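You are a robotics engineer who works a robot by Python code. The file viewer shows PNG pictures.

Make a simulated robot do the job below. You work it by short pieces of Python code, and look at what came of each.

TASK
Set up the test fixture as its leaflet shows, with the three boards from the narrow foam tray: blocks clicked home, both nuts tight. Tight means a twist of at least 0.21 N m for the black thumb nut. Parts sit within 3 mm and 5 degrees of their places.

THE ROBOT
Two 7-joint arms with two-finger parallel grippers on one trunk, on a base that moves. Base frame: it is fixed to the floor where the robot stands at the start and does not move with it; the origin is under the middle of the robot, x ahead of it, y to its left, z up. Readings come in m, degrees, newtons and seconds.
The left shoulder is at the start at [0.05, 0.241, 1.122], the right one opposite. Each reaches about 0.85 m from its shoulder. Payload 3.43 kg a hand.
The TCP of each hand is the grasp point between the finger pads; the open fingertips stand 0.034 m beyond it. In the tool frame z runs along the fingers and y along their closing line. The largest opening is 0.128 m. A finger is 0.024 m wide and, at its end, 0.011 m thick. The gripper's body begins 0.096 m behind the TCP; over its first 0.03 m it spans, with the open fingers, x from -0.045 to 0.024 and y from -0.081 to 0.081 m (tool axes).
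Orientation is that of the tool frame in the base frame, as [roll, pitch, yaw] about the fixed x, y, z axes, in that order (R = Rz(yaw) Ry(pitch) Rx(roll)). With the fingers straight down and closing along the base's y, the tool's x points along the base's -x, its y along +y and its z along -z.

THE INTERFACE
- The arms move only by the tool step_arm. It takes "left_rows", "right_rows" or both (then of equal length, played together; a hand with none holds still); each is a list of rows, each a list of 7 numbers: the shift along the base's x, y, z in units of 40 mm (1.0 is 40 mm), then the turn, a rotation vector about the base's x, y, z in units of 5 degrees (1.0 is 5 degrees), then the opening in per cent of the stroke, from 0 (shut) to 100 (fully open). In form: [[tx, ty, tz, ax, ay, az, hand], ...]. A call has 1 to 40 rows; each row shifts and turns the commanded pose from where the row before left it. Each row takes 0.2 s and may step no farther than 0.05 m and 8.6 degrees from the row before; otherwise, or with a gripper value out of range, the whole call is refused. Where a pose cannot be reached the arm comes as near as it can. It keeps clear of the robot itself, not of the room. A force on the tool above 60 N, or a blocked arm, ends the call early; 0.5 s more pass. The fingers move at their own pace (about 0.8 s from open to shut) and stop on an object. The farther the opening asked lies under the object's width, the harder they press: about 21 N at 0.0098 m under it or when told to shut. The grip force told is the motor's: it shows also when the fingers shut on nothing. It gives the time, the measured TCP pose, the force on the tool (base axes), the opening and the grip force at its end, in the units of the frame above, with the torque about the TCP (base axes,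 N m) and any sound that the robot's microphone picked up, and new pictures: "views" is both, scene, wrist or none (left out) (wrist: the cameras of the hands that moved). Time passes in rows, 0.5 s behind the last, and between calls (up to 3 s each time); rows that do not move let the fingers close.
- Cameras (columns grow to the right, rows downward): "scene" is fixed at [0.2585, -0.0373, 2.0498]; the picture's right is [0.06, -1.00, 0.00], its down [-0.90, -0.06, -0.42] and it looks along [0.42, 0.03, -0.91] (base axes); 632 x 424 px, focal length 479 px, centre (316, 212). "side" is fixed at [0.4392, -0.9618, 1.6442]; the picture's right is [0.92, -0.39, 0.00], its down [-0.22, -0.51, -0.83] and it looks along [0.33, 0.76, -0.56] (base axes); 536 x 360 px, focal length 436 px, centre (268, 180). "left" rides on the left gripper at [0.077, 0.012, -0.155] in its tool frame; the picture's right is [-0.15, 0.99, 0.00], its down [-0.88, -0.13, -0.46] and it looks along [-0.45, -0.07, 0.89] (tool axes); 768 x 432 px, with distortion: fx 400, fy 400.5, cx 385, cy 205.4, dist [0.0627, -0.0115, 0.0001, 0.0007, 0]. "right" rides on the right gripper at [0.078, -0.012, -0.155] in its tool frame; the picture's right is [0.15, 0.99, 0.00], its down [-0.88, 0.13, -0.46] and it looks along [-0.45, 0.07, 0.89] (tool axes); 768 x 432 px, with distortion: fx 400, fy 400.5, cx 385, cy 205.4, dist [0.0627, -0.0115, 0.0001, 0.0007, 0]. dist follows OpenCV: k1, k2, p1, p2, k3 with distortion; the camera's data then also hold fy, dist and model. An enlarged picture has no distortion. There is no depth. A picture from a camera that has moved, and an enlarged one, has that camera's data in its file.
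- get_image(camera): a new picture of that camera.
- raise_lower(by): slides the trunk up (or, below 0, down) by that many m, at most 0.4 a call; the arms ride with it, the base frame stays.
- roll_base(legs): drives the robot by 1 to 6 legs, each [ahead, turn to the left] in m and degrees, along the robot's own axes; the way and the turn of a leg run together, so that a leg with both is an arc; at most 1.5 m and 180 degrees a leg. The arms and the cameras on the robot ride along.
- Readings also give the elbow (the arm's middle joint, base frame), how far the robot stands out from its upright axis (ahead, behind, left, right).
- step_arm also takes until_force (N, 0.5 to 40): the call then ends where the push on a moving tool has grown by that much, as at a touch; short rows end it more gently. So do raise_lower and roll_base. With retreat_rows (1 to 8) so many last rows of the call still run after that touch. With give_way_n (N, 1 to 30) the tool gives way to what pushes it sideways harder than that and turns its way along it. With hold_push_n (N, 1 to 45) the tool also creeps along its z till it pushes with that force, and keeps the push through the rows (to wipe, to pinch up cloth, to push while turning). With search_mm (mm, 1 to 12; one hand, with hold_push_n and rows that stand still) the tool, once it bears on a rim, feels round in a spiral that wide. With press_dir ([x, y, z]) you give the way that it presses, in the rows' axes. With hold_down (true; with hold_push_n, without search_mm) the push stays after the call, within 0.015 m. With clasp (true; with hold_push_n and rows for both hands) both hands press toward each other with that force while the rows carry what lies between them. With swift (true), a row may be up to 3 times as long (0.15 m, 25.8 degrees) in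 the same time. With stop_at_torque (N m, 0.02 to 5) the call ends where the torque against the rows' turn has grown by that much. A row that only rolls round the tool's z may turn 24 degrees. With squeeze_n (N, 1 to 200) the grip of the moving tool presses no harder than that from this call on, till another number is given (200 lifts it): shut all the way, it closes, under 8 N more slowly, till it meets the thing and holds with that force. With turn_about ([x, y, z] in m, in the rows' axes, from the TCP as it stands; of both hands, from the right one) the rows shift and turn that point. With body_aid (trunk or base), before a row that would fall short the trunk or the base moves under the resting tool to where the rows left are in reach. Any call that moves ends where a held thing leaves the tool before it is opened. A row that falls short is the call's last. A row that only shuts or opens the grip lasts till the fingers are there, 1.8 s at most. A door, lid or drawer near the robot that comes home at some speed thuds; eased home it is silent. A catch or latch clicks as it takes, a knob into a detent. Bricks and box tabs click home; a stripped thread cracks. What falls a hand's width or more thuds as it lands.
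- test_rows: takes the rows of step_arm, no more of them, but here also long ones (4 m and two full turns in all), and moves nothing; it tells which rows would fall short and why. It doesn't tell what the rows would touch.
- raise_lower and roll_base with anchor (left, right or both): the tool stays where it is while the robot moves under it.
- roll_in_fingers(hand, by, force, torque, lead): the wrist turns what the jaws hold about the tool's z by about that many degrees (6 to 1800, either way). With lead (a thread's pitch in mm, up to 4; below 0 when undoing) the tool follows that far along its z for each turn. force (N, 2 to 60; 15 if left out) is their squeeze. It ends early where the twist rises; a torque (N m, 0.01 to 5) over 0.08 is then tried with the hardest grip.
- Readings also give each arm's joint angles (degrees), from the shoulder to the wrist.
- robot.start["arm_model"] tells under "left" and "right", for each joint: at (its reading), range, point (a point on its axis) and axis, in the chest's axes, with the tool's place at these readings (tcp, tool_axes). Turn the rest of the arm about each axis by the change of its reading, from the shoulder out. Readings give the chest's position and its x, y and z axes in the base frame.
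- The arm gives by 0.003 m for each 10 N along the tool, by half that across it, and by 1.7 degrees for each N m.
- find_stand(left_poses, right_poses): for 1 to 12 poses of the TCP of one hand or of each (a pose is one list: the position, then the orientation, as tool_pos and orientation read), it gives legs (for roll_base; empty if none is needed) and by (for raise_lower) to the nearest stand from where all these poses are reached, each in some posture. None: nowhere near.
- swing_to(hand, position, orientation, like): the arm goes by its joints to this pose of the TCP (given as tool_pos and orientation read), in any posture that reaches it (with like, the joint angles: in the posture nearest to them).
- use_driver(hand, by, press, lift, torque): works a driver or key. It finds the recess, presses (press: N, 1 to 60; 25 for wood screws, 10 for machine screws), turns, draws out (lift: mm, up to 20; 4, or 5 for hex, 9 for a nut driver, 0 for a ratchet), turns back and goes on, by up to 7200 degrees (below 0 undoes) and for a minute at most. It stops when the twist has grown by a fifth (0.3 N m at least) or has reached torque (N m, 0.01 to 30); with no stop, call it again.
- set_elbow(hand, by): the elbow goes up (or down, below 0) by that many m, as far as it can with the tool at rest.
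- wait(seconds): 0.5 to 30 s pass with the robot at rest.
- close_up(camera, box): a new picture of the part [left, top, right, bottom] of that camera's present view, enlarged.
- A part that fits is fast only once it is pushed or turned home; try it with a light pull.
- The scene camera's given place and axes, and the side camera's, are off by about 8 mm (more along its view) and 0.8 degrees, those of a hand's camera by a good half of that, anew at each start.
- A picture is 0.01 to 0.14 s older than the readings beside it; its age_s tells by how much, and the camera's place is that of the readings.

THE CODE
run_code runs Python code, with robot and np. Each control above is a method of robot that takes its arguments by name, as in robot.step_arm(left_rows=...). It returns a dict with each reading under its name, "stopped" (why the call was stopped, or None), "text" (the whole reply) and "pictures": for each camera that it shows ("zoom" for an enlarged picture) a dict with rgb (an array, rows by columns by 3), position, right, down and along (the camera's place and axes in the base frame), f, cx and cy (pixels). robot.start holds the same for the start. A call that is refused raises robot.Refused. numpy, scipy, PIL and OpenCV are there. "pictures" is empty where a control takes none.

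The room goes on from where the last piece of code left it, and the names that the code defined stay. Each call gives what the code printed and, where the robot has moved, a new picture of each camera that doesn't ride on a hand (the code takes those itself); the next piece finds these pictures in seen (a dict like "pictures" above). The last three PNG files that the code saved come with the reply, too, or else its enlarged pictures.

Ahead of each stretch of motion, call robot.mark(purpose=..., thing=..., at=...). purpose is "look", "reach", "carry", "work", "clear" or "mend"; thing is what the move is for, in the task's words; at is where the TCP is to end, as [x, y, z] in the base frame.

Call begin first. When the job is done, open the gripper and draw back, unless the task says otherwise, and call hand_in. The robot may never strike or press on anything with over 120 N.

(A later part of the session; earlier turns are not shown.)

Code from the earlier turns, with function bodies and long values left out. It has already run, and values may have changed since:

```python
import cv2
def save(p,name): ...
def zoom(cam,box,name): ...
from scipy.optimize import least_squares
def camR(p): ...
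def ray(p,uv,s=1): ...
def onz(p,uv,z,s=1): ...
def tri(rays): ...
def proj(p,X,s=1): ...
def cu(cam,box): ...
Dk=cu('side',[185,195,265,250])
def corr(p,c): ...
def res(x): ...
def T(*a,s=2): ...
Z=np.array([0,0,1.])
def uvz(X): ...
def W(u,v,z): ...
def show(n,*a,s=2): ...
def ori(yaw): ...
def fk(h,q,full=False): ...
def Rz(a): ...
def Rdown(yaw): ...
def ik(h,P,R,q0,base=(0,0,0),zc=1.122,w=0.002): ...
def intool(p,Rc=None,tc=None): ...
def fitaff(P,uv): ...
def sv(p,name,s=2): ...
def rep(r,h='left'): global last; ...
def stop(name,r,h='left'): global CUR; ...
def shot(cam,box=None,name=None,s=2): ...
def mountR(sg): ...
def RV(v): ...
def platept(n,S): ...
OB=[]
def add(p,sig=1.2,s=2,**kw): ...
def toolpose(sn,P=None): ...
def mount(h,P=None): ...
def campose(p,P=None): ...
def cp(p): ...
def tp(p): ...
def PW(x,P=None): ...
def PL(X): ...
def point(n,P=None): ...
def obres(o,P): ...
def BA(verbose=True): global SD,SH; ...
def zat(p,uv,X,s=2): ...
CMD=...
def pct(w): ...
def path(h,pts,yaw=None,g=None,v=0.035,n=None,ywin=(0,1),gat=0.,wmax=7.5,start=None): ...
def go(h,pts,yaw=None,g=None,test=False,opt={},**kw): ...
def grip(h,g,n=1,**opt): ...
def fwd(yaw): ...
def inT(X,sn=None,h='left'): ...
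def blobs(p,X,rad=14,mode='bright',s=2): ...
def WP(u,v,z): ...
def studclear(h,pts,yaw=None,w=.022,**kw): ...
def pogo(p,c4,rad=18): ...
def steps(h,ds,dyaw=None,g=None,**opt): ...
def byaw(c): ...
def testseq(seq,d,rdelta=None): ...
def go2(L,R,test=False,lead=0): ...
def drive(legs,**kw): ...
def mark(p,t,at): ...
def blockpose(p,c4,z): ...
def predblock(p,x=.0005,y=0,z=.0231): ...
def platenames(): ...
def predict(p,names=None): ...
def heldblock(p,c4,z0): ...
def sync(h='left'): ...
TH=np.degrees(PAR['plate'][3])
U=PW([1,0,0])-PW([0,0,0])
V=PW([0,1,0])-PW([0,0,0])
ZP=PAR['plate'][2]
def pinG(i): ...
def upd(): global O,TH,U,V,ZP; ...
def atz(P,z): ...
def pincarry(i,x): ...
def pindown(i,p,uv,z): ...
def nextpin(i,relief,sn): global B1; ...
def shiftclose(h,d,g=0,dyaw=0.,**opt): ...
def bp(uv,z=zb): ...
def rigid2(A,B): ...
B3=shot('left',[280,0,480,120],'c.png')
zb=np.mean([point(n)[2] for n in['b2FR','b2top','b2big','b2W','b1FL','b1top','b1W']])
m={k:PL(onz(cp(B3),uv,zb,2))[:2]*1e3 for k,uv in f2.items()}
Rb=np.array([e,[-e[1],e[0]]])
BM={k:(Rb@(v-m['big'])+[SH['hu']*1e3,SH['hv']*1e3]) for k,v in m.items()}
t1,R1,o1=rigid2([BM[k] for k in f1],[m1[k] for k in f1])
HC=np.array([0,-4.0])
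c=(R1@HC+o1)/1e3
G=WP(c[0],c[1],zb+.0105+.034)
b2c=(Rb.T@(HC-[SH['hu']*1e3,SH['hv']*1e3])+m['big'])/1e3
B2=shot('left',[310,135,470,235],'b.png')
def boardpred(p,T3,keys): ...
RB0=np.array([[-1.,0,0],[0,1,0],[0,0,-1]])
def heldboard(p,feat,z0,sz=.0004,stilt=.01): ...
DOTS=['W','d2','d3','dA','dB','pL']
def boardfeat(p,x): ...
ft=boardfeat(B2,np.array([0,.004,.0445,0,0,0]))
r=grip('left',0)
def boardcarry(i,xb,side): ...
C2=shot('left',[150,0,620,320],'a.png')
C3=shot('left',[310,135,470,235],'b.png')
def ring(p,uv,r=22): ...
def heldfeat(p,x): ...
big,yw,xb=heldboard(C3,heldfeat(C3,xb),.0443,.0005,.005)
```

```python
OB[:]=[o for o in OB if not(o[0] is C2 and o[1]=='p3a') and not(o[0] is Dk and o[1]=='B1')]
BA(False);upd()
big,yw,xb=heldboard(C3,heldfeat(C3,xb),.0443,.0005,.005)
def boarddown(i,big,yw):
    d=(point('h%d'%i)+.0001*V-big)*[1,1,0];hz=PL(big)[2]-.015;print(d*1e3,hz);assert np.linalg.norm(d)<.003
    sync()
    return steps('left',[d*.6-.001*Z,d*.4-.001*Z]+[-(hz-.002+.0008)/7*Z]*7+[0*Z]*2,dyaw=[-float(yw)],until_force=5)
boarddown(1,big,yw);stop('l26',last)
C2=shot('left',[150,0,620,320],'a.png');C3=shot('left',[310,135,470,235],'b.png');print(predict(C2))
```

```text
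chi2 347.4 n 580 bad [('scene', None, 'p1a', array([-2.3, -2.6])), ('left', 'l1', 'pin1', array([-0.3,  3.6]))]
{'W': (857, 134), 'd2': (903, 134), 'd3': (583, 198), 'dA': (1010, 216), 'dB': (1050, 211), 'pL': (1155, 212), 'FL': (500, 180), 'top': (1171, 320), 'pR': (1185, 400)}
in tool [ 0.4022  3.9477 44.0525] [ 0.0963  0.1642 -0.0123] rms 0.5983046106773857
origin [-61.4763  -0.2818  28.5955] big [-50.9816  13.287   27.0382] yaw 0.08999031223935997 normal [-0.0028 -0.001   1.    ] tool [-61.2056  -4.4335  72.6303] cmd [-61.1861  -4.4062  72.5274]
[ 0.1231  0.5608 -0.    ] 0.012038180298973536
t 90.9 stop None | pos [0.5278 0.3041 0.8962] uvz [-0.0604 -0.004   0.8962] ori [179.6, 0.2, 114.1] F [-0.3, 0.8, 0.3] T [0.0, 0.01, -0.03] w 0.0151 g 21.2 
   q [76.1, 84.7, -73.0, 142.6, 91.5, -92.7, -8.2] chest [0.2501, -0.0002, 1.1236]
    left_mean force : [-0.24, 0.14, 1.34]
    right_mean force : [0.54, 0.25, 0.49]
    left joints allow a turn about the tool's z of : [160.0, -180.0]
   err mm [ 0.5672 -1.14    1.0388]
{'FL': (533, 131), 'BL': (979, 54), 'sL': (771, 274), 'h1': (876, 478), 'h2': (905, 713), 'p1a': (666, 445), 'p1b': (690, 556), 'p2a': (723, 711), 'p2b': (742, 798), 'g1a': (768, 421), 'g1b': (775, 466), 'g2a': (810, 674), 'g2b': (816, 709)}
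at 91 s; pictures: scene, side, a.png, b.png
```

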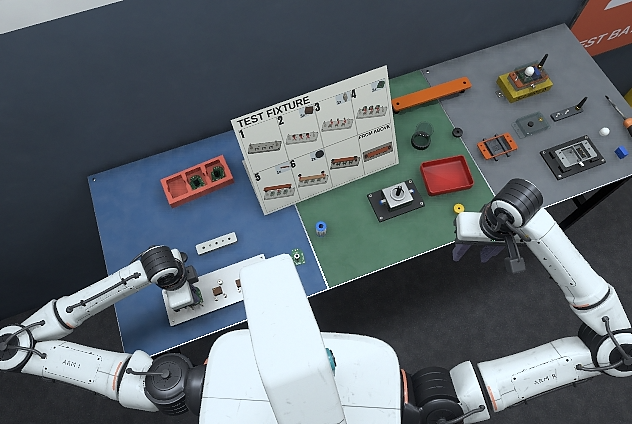

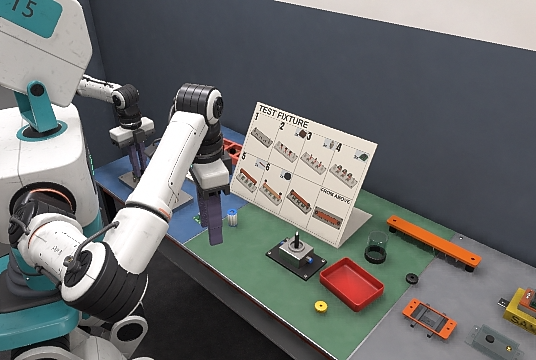

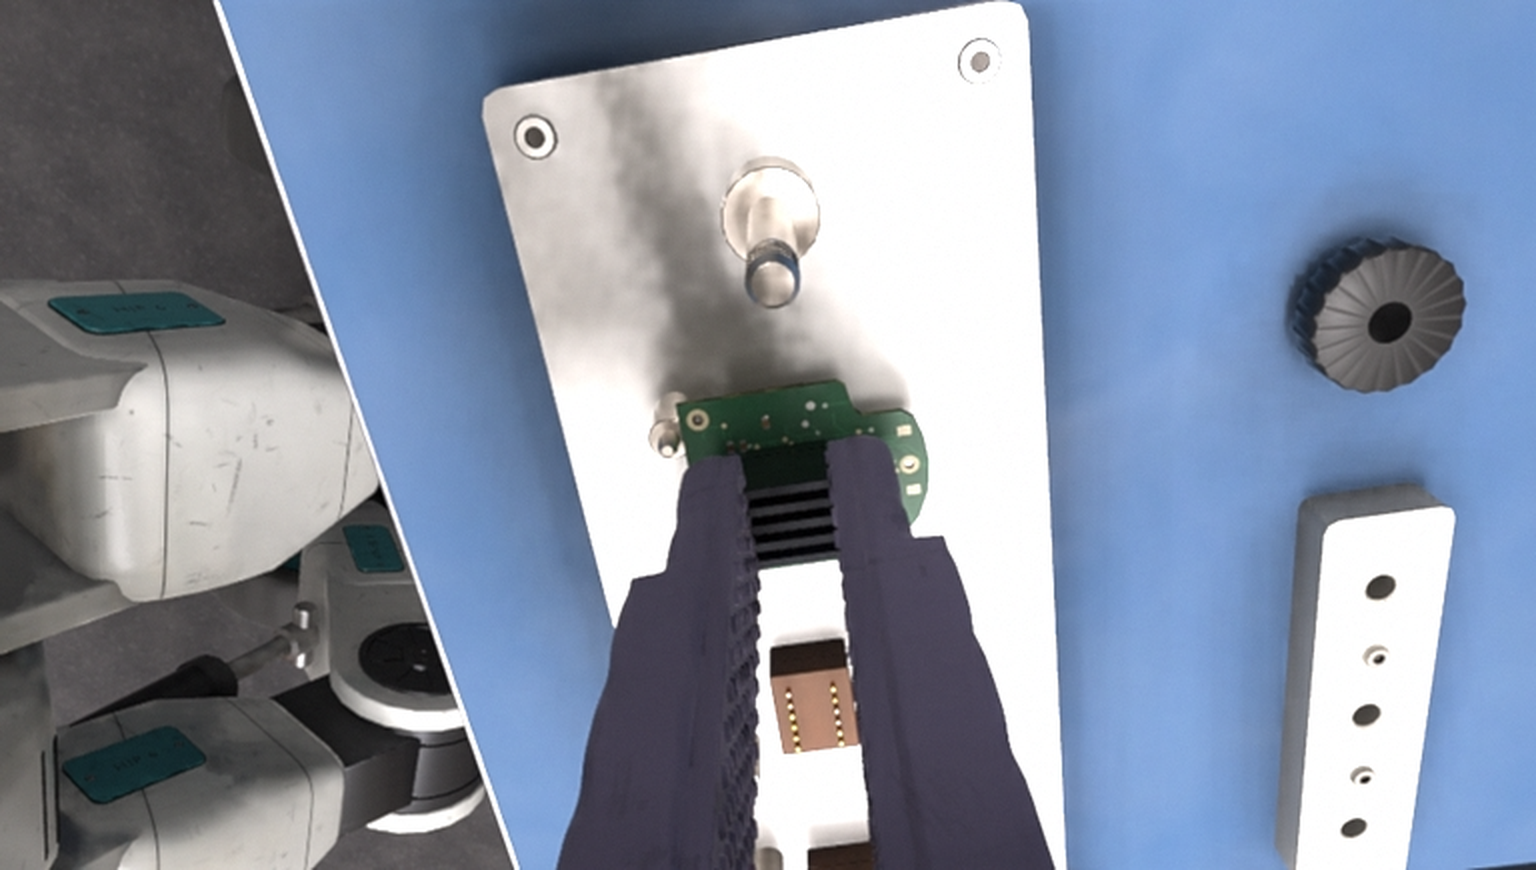

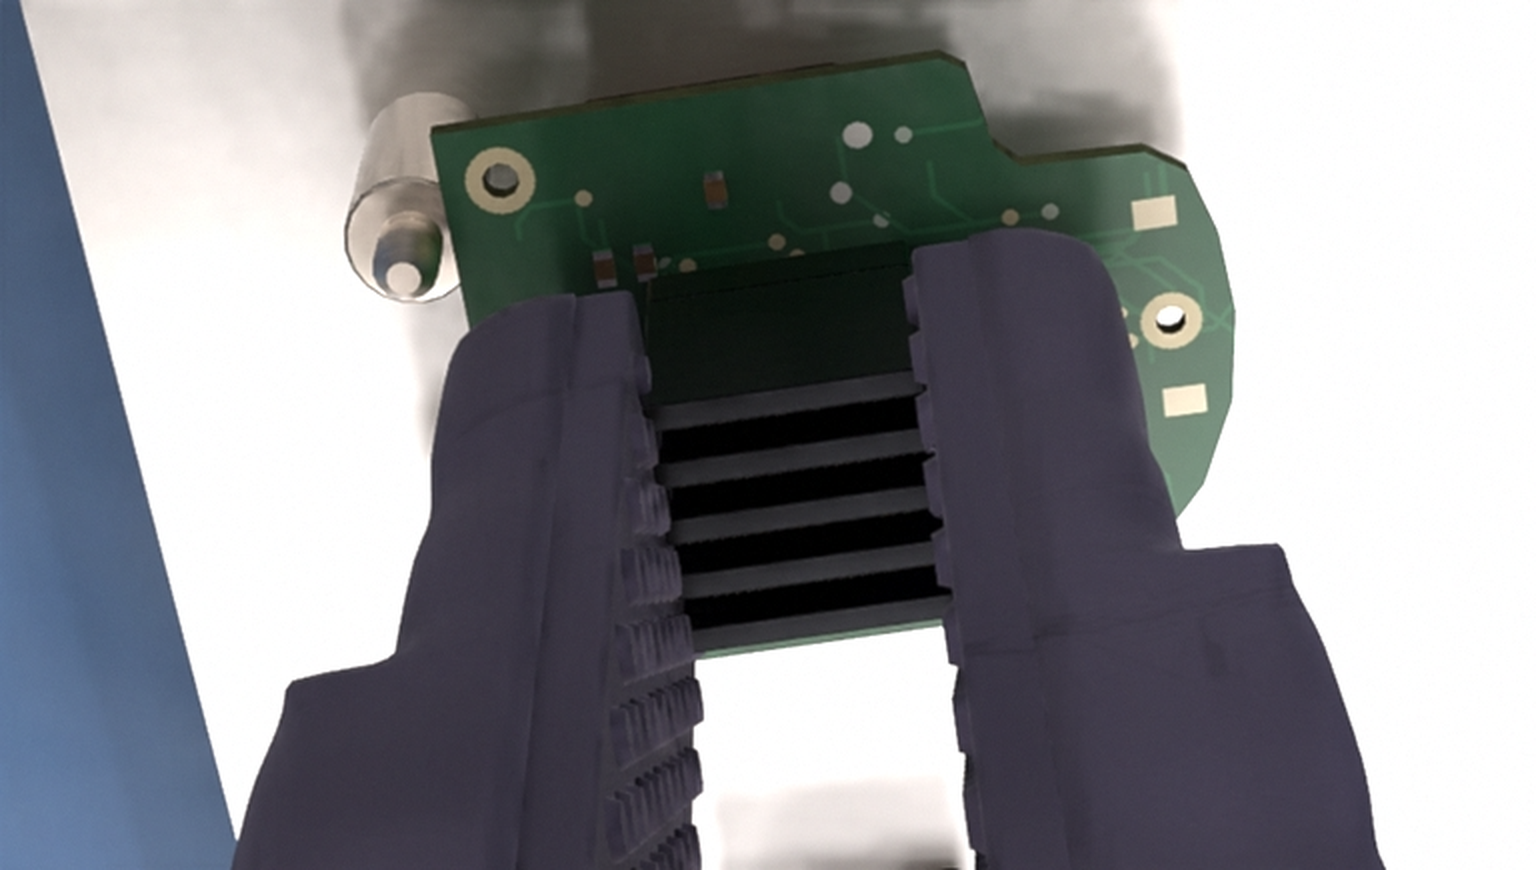

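```python
add(C2,FL=(534,137),BL=(980,62),sL=(772,282),n1=(1389,322));add(C3,sig=2,p1a=(404,279));BA(False);upd()
heldboard(C3,heldfeat(C3,xb),.0443,.0005,.005)
print([PL(onz(cp(B3),uv,.8475,2))*1e3 for uv in[(1178,620),(1088,30),(155,200),(335,790)]])
def nextboard(c,rot,sn):
    P0=CMD['left']['P'].copy();mark('clear','board',atz(P0,.93))
    r=grip('left',pct(.022));assert r['left_width']>.02
    G=WP(c[0],c[1],.894);pts=[atz(P0,.92),atz(P0,.94),atz(G,.935),G];yw=TH-90+rot
    rows,_=path('left',pts,yw,ywin=(.15,.9),v=.035);t=robot.test_rows(left_rows=rows)['text'];print(len(rows),t);assert 'every row is in reach' in t
    mark('reach','board',atz(G,.875))
    go('left',pts,yw,ywin=(.15,.9),v=.035);stop(sn,last)
nextboard(b2c,10.84,'l27')
B2=shot('left',[310,125,470,225],'b.png');S3=shot('scene',[170,278,230,318],'a.png')
def boardseen(p,z):
    big,yw,x=heldboard(p,boardfeat(p,np.array([0,.004,z,0,0,0])),z,.0006,.003)
    t,R=toolpose(p['stop']);c=t+R@(x[:3]+RV(x[3:])@RB0@np.r_[HC/1e3,0]);print('hs centre',PL(c)*1e3,'delta',(c-t)*1e3);return c-t,yw,x
dl,yw,xb=boardseen(B2,toolpose('l27')[0][2]-zb-.0005)
```

```text
chi2 361.7 n 590 bad [('scene', None, 'p1a', array([-2.3, -2.7])), ('left', 'l1', 'pin1', array([-0.3,  3.6]))]
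{'W': (857, 134), 'd2': (903, 134), 'd3': (583, 198), 'dA': (1010, 216), 'dB': (1050, 211), 'pL': (1155, 212), 'FL': (500, 180), 'top': (1171, 320), 'pR': (1185, 400)}
in tool [ 0.5978  3.9425 43.9666] [ 0.0985  0.1851 -0.012 ] rms 0.5980043126489524
origin [-61.8346   0.2086  16.9265] big [-51.3227  13.7681  15.4044] yaw 0.025664610716531984 normal [-0.0048 -0.0005  1.    ] tool [-61.4443  -4.0104  60.8698] cmd [-61.7357  -3.9296  59.7214]
[array([ 11.6104, 294.3633,  12.0602]), array([ 50.9146, 297.0879,  12.0602]), array([ 49.5355, 361.363 ,  12.0602]), array([  8.1483, 357.7841,  12.0602])]
t 91.7 stop None | pos [0.5271 0.3046 0.8966] uvz [-0.0612 -0.0043  0.8966] ori [179.6, 0.2, 114.1] F [0.3, -0.2, -0.2] T [0.01, 0.0, -0.03] w 0.0221 g 0.2 
   q [75.9, 84.8, -73.1, 142.6, 91.3, -92.5, -8.2] chest [0.2502, -0.0002, 1.1236]
    left_mean force : [-0.09, 0.1, 1.46]
    right_mean force : [0.11, -0.45, -0.1]
    left joints allow a turn about the tool's z of : [160.0, -180.0]
14 every row is in reach
t 95.0 stop None | pos [0.8622 0.356  0.8944] uvz [0.0284 0.3226 0.8944] ori [179.8, -0.1, 125.0] F [0.0, 0.7, 0.4] T [-0.03, 0.0, -0.01] w 0.0221 g 0.0 
   q [86.2, 35.3, -78.6, 48.9, 81.4, -94.8, -42.1] chest [0.2515, -0.0012, 1.1209]
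    left joints allow a turn about the tool's z of : [130.0, -210.0]
   err mm [ 0.4969 -1.24    0.4   ]
in tool [ 0.1864  3.7956 63.1297] [ 0.0019  0.0201 -0.0018] rms 8.708299189386182
origin [ 27.3656 326.5325  -4.1554] big [ 35.1115 341.8359  -5.7306] yaw 10.9521692465407 normal [-0.0016 -0.0037  1.    ] tool [ 28.4196 322.646   58.9602] cmd [ 27.0847 322.6976  58.5602]
hs centre [ 28.1255 322.6054  -4.1692] delta [ -0.1569   0.252  -63.1295]
at 95 s; pictures: scene, side, b.png, a.png
```

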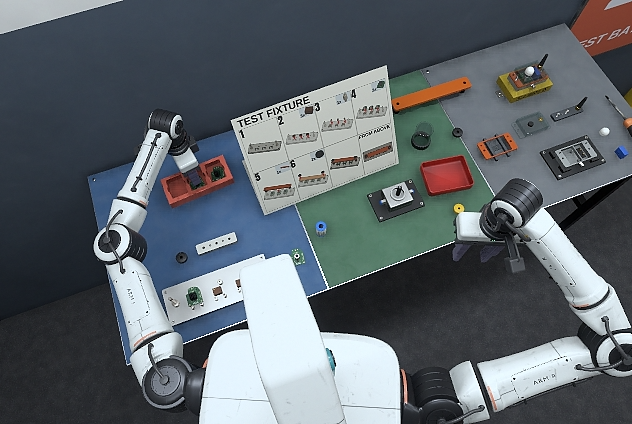

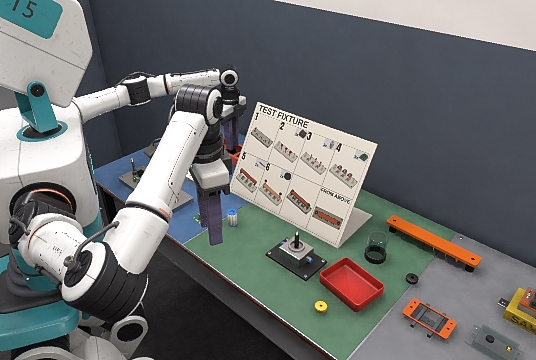

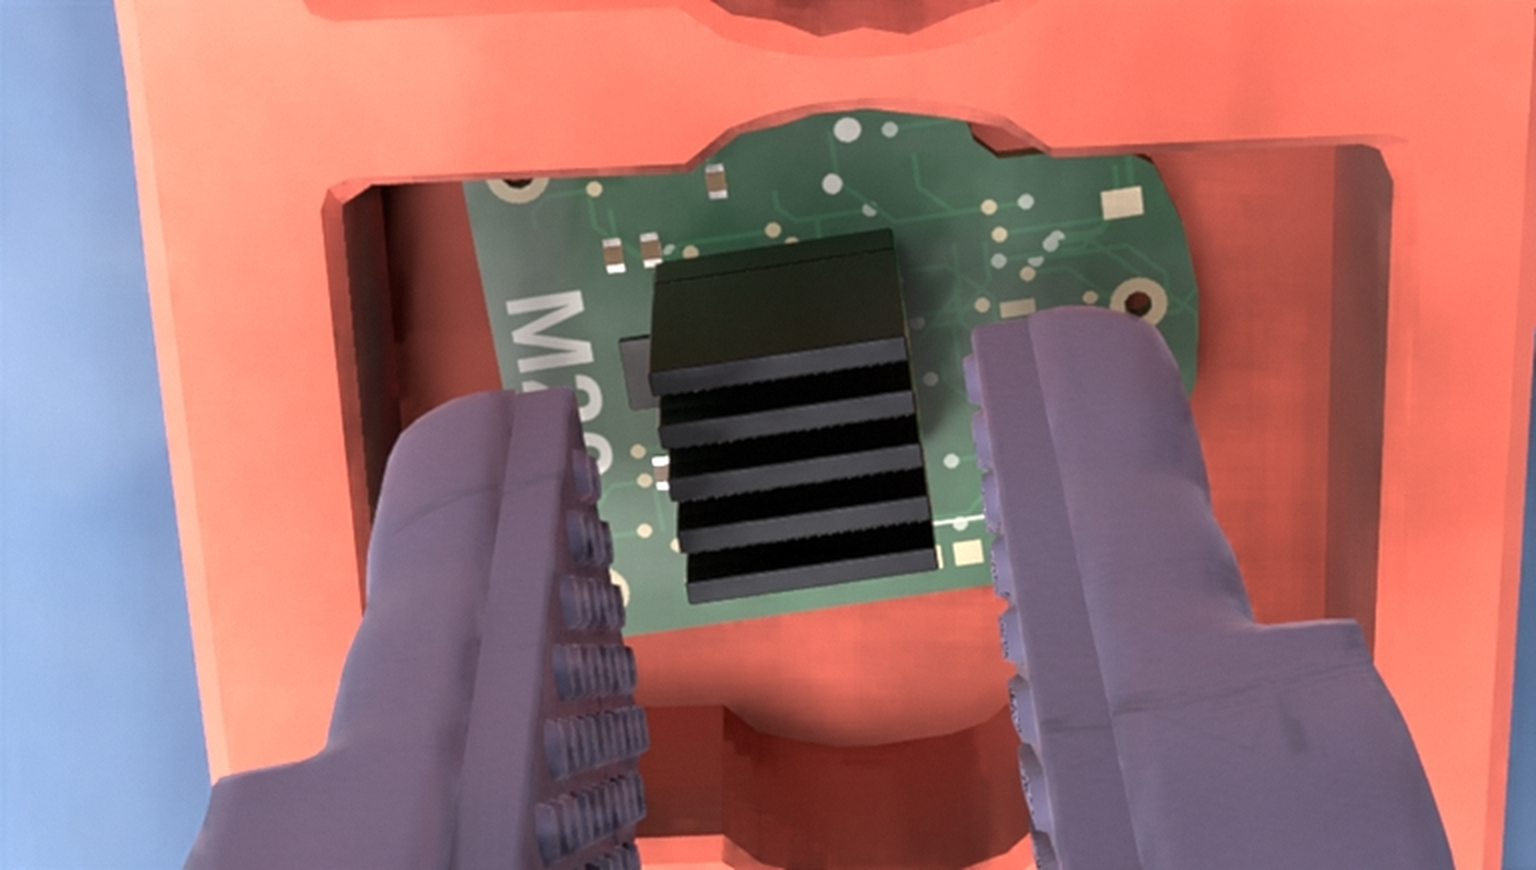

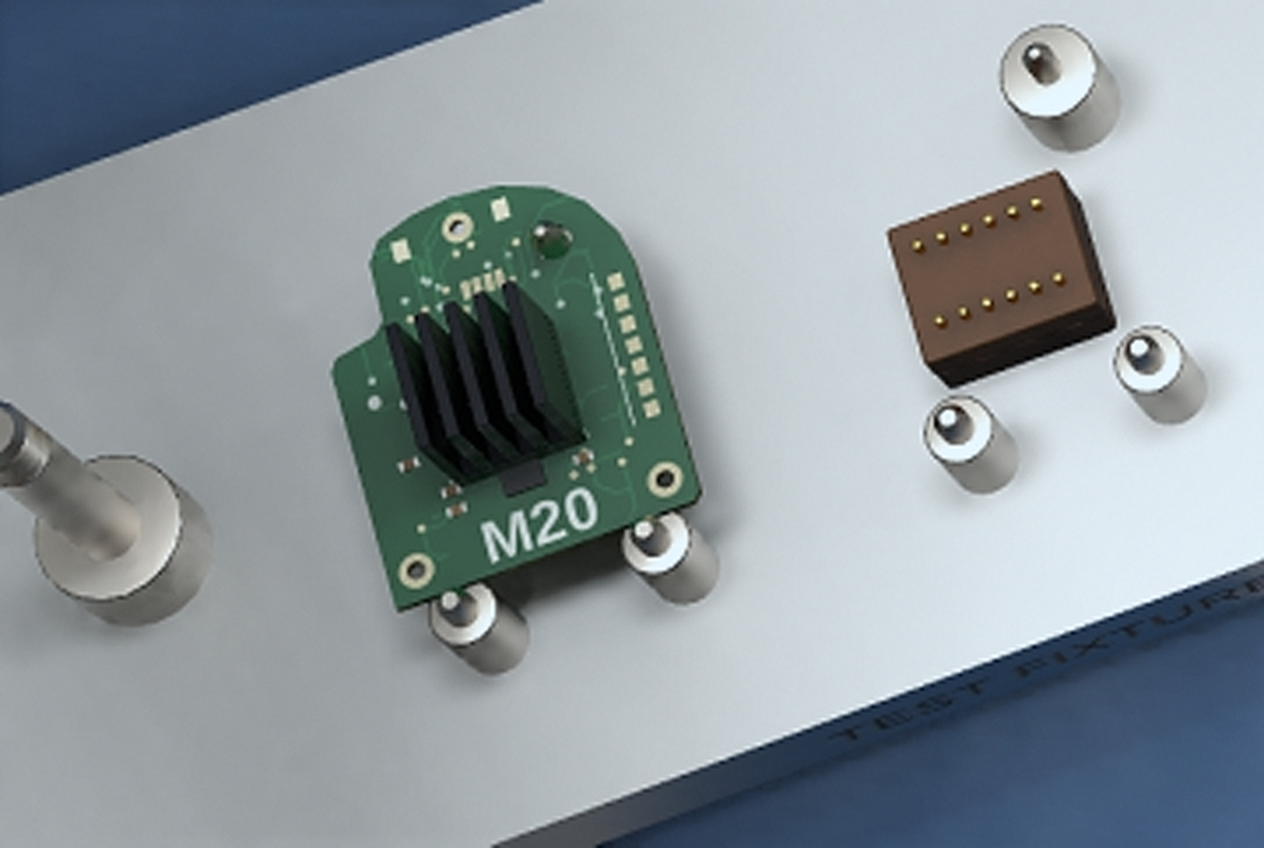

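```python
def takeboard(i,dl,side,sn):
    global xb,C2,C3
    go('left',[CMD['left']['P']+dl+.0444*Z],n=4)
    assert abs(last['left_force'][2])<3
    r=grip('left',0);assert .013<r['left_width']<.018
    xb=np.array([.0003,.004,.0444,0,0,0])
    boardcarry(i,xb,side);stop(sn,last)
    C2=shot('left',[150,0,620,320],'a.png');C3=shot('left',[310,135,470,235],'b.png');print(predict(C2,platenames()+['n1','k1','k2']),predict(C3))
takeboard(2,dl,.002,'l28')
```

```text
t 96.2 stop None | pos [0.8623 0.3572 0.8769] uvz [0.0274 0.3232 0.8769] ori [179.8, 0.0, 125.0] F [-0.5, -0.9, 1.2] T [0.0, -0.01, 0.01] w 0.0221 g 0.0 
   q [84.3, 35.4, -78.5, 49.1, 80.9, -92.9, -42.0] chest [0.2514, -0.0011, 1.1209]
    left joints allow a turn about the tool's z of : [130.0, -210.0]
   err mm [ 0.7538 -0.292   1.6295]
t 96.9 stop None | pos [0.8623 0.3573 0.8768] uvz [0.0273 0.3233 0.8768] ori [179.8, 0.0, 125.0] F [-0.5, -1.2, -0.5] T [0.0, 0.02, -0.01] w 0.0151 g 20.8 
   q [84.2, 35.4, -78.5, 49.1, 80.9, -92.9, -42.0] chest [0.2515, -0.0011, 1.1209]
    left_mean force : [0.33, -0.16, -0.19]
    right_mean force : [-0.07, 0.44, -0.05]
    left joints allow a turn about the tool's z of : [130.0, -210.0]
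16 every row is in reach
t 100.6 stop None | pos [0.5525 0.2485 0.9101] uvz [ 0.0004 -0.004   0.9101] ori [179.8, 0.4, 114.2] F [-0.1, 0.1, -0.7] T [-0.01, 0.0, -0.03] w 0.0151 g 20.7 
   q [80.1, 68.5, -73.9, 139.1, 92.7, -96.9, 4.3] chest [0.2514, 0.0002, 1.1229]
    left joints allow a turn about the tool's z of : [170.0, -160.0]
   err mm [ 0.0501 -0.0608  1.6602]
{'BR': (1021, 852), 'h1': (837, 174), 'h2': (871, 458), 'h3': (899, 684), 'p1a': (605, 97), 'p1b': (634, 235), 'p2a': (674, 425), 'p2b': (696, 531), 'p3a': (726, 679), 'p3b': (744, 763), 'g1a': (719, 95), 'g1b': (728, 150), 'g2a': (769, 403), 'g2b': (776, 446), 'g3a': (809, 645), 'g3b': (815, 680), 'k1': (1376, 392), 'k2': (1361, 536)} {'h2': (1050, 300), 'p2a': (423, 196), 'p2b': (492, 530), 'g2a': (726, 126), 'g2b': (749, 261)}
at 101 s; pictures: scene, side, a.png, b.png
```

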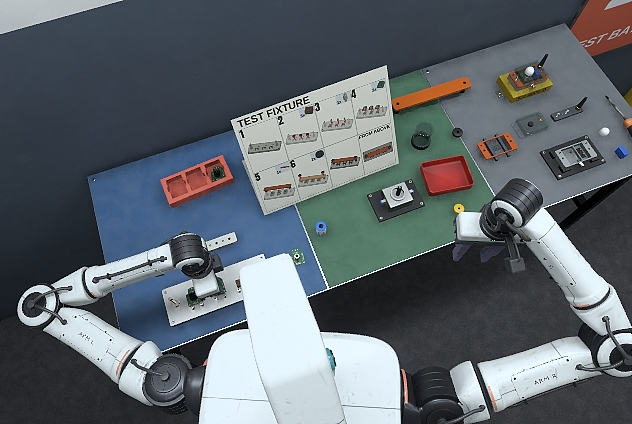

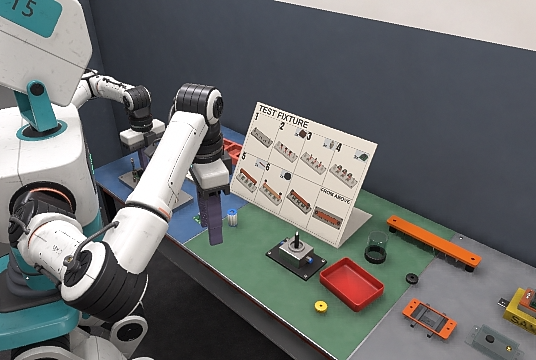

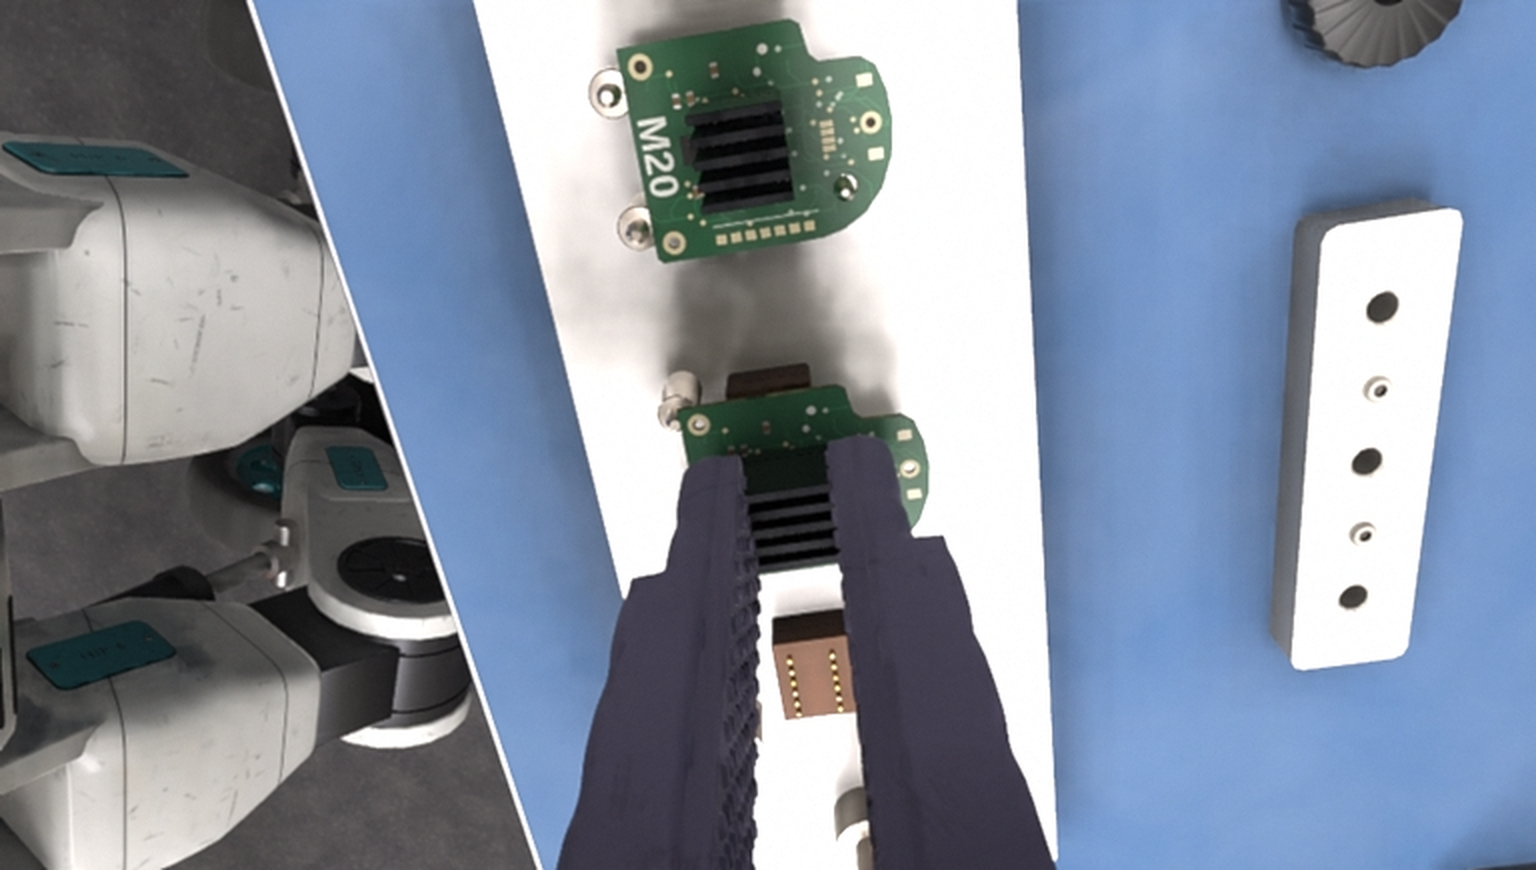

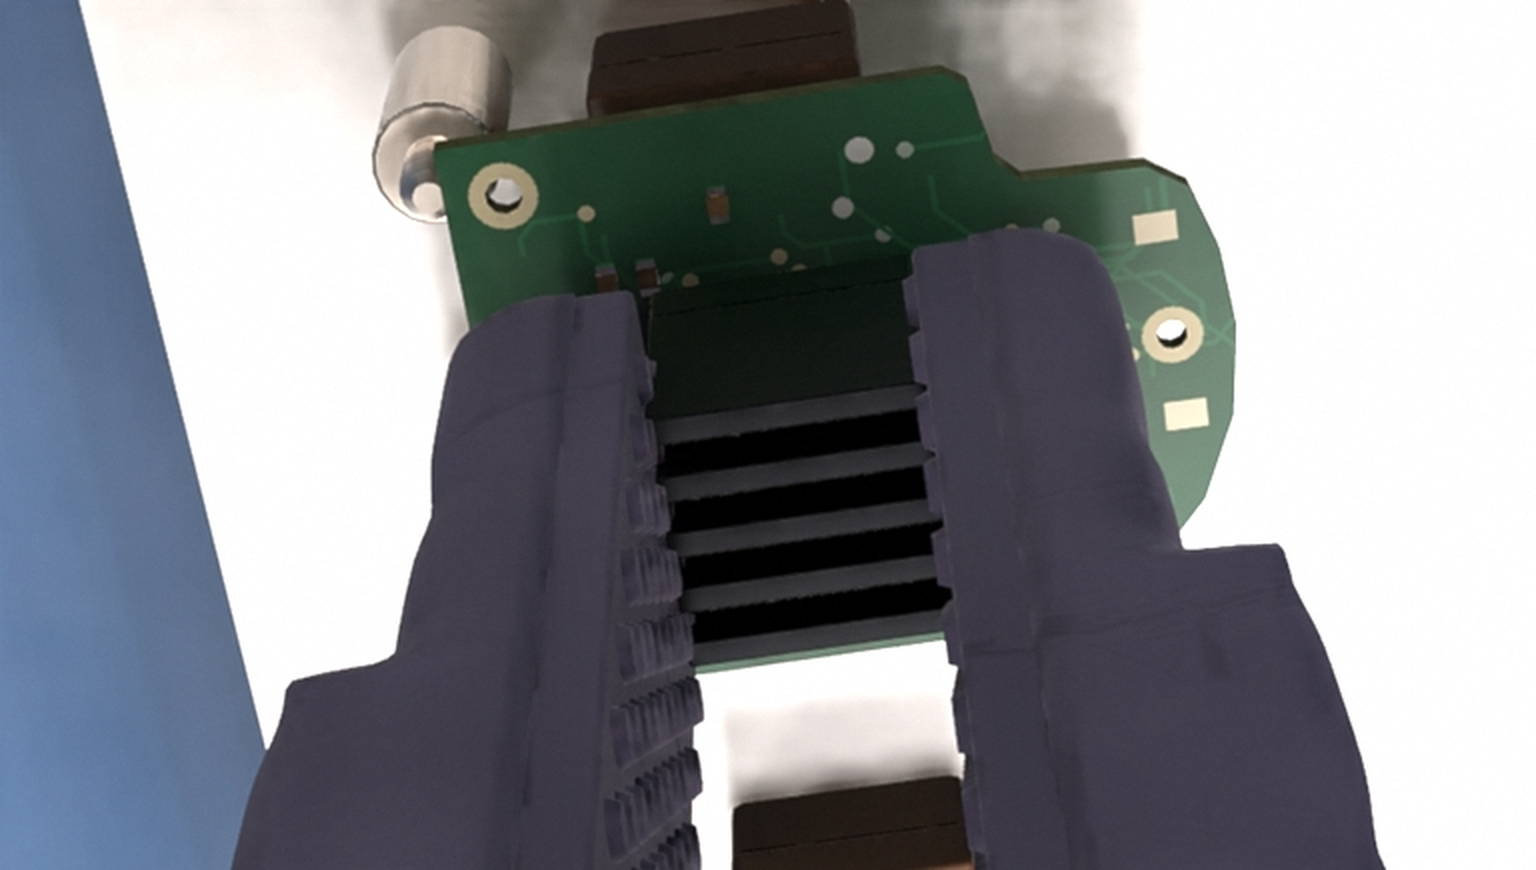

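```python
add(C2,p1a=(607,96),p1b=(635,234),k1=(1380,390),k2=(1365,535));add(C3,sig=2,p2a=(427,198));BA(False);upd()
ft=heldfeat(C3,xb);ft.pop('dA');ft.pop('dB')
big,yw,xb=heldboard(C3,ft,.0452,.0007,.005)
boarddown(2,big,yw);stop('l29',last)
C2=shot('left',[150,0,620,320],'a.png');C3=shot('left',[310,135,470,235],'b.png');print(predict(C2),last['left_tool_pos'][2]-ZP-xb[2])
```

```text
chi2 369.6 n 600 bad [('scene', None, 'p1a', array([-2.3, -2.7])), ('left', 'l1', 'pin1', array([-0.3,  3.7]))]
{'W': (859, 149), 'd2': (905, 149), 'd3': (586, 213), 'dA': (1012, 226), 'dB': (1052, 225), 'pL': (1156, 227), 'FL': (502, 195), 'top': (1172, 334), 'pR': (1186, 414)}
in tool [-0.5269  3.9193 44.2456] [ 0.0097  0.0914 -0.0877] rms 0.47313123372626853
origin [ 1.2663 -0.3007 29.9828] big [11.7462 13.2855 28.4791] yaw 0.18762896184716257 normal [-0.0048  0.0041  1.    ] tool [ 0.4231 -4.3475 74.212 ] cmd [ 0.3219 -4.0265 72.9697]
[-0.1903  1.2466 -0.    ] 0.013479143504579252
t 103.2 stop stopped in row 10 (left hand): the force on the tool changed by as much as was asked; the commanded pose now lies on the row's line, as far along as the tool got | pos [0.5525 0.2491 0.8966] uvz [-0.0002 -0.0038  0.8966] ori [179.7, 0.4, 114.2] F [0.1, -0.1, 0.5] T [-0.01, -0.01, -0.03] w 0.0151 g 20.5 
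   q [78.2, 69.0, -75.0, 139.2, 90.1, -95.5, 3.8] chest [0.2513, 0.0002, 1.1229]
    left joints allow a turn about the tool's z of : [170.0, -160.0]
    stopped in row 10 (left hand) : the force on the tool changed by as much as was asked; the commanded pose now lies on the row's line, as far along as the tool got
   err mm [ 0.4922 -0.4842  0.    ]
{'h1': (839, 188), 'h2': (875, 485), 'h3': (904, 718), 'p1a': (593, 108), 'p1b': (625, 254), 'p2a': (667, 453), 'p2b': (691, 563), 'p3a': (723, 717), 'p3b': (742, 802), 'g1a': (715, 105), 'g1b': (724, 163), 'g2a': (768, 428), 'g2b': (776, 473), 'g3a': (810, 679), 'g3b': (816, 714)} 0.016884311588050788
at 103 s; pictures: scene, side, a.png, b.png
```

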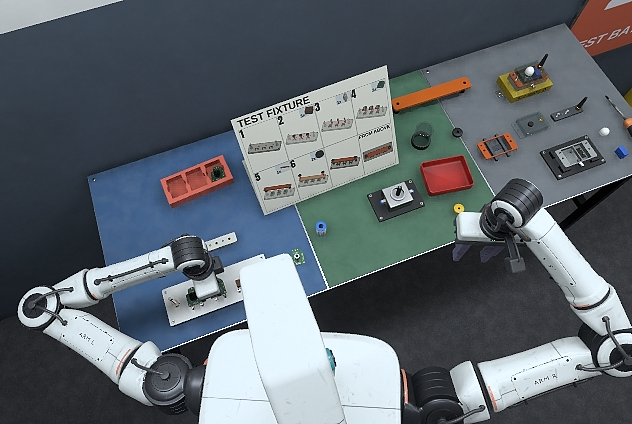

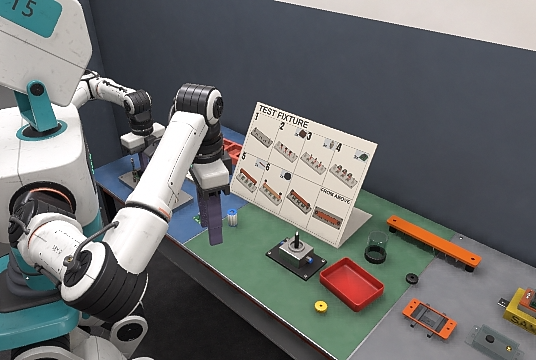

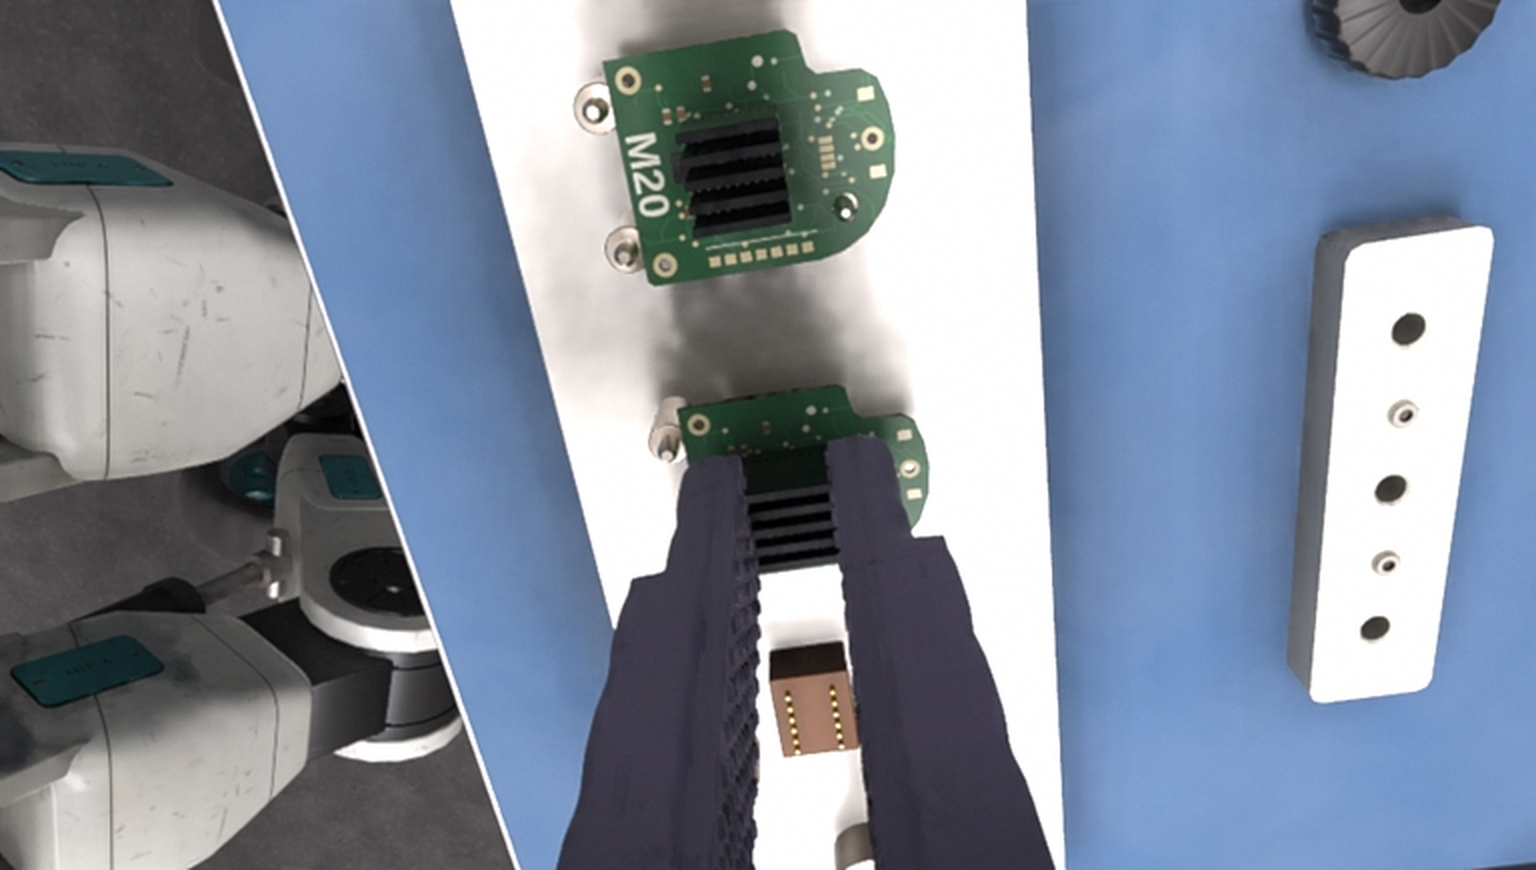

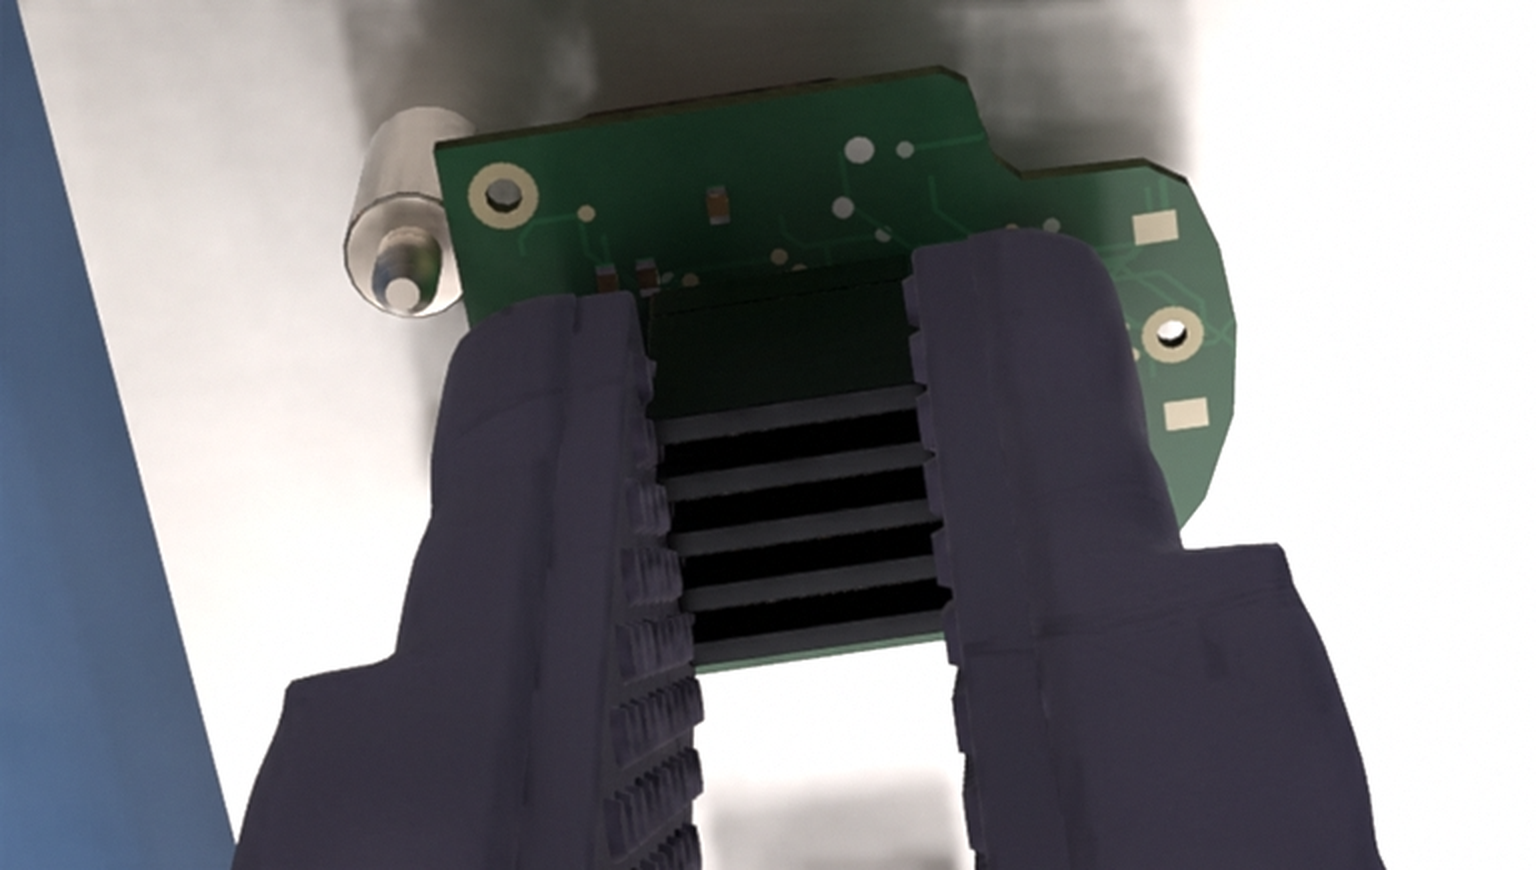

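```python
CMD['left']['P']=np.array(last['left_tool_pos'])
nextboard((.0913,.3283),-7.6,'l30')
B2=shot('left',[300,120,480,230],'b.png');S3=shot('scene',[160,90,290,200],'a.png')
dl,yw,xb=boardseen(B2,toolpose('l30')[0][2]-zb-.0012)
```

```text
t 104.1 stop None | pos [0.5525 0.2491 0.8965] uvz [-0.0002 -0.0038  0.8965] ori [179.7, 0.4, 114.2] F [0.3, -0.8, 0.1] T [-0.03, 0.03, -0.01] w 0.0222 g 0.0 
   q [78.2, 69.0, -75.0, 139.2, 90.1, -95.5, 3.8] chest [0.2513, 0.0002, 1.1229]
    left_mean force : [-0.04, 0.06, 0.01]
    right_mean force : [0.42, -0.14, 0.02]
    left joints allow a turn about the tool's z of : [170.0, -160.0]
14 every row is in reach
t 107.4 stop None | pos [0.8939 0.3016 0.8919] uvz [0.091  0.3294 0.8919] ori [179.9, 0.2, 106.7] F [-0.6, 0.4, -0.1] T [0.05, -0.02, 0.01] w 0.0222 g 0.0 
   q [86.4, 22.3, -76.0, 34.5, 77.8, -94.1, -62.0] chest [0.2524, 0.0004, 1.1253]
    left joints allow a turn about the tool's z of : [110.0, -230.0]
   err mm [ 0.8946  0.6951 -2.1   ]
in tool [-0.3557  3.1463 61.7815] [ 0.0038 -0.0024  0.2174] rms 0.3086001501487742
origin [ 92.0127 332.5546  -5.3444] big [104.2263 344.6017  -6.8844] yaw -7.56577318264497 normal [-0.0026  0.0029  1.    ] tool [ 91.0299 329.4002  56.4299] cmd [ 91.3    328.3     58.5299]
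hs centre [ 91.4861 328.5894  -5.3512] delta [ -0.5545  -0.7471 -61.7811]
at 107 s; pictures: scene, side, b.png, a.png
```

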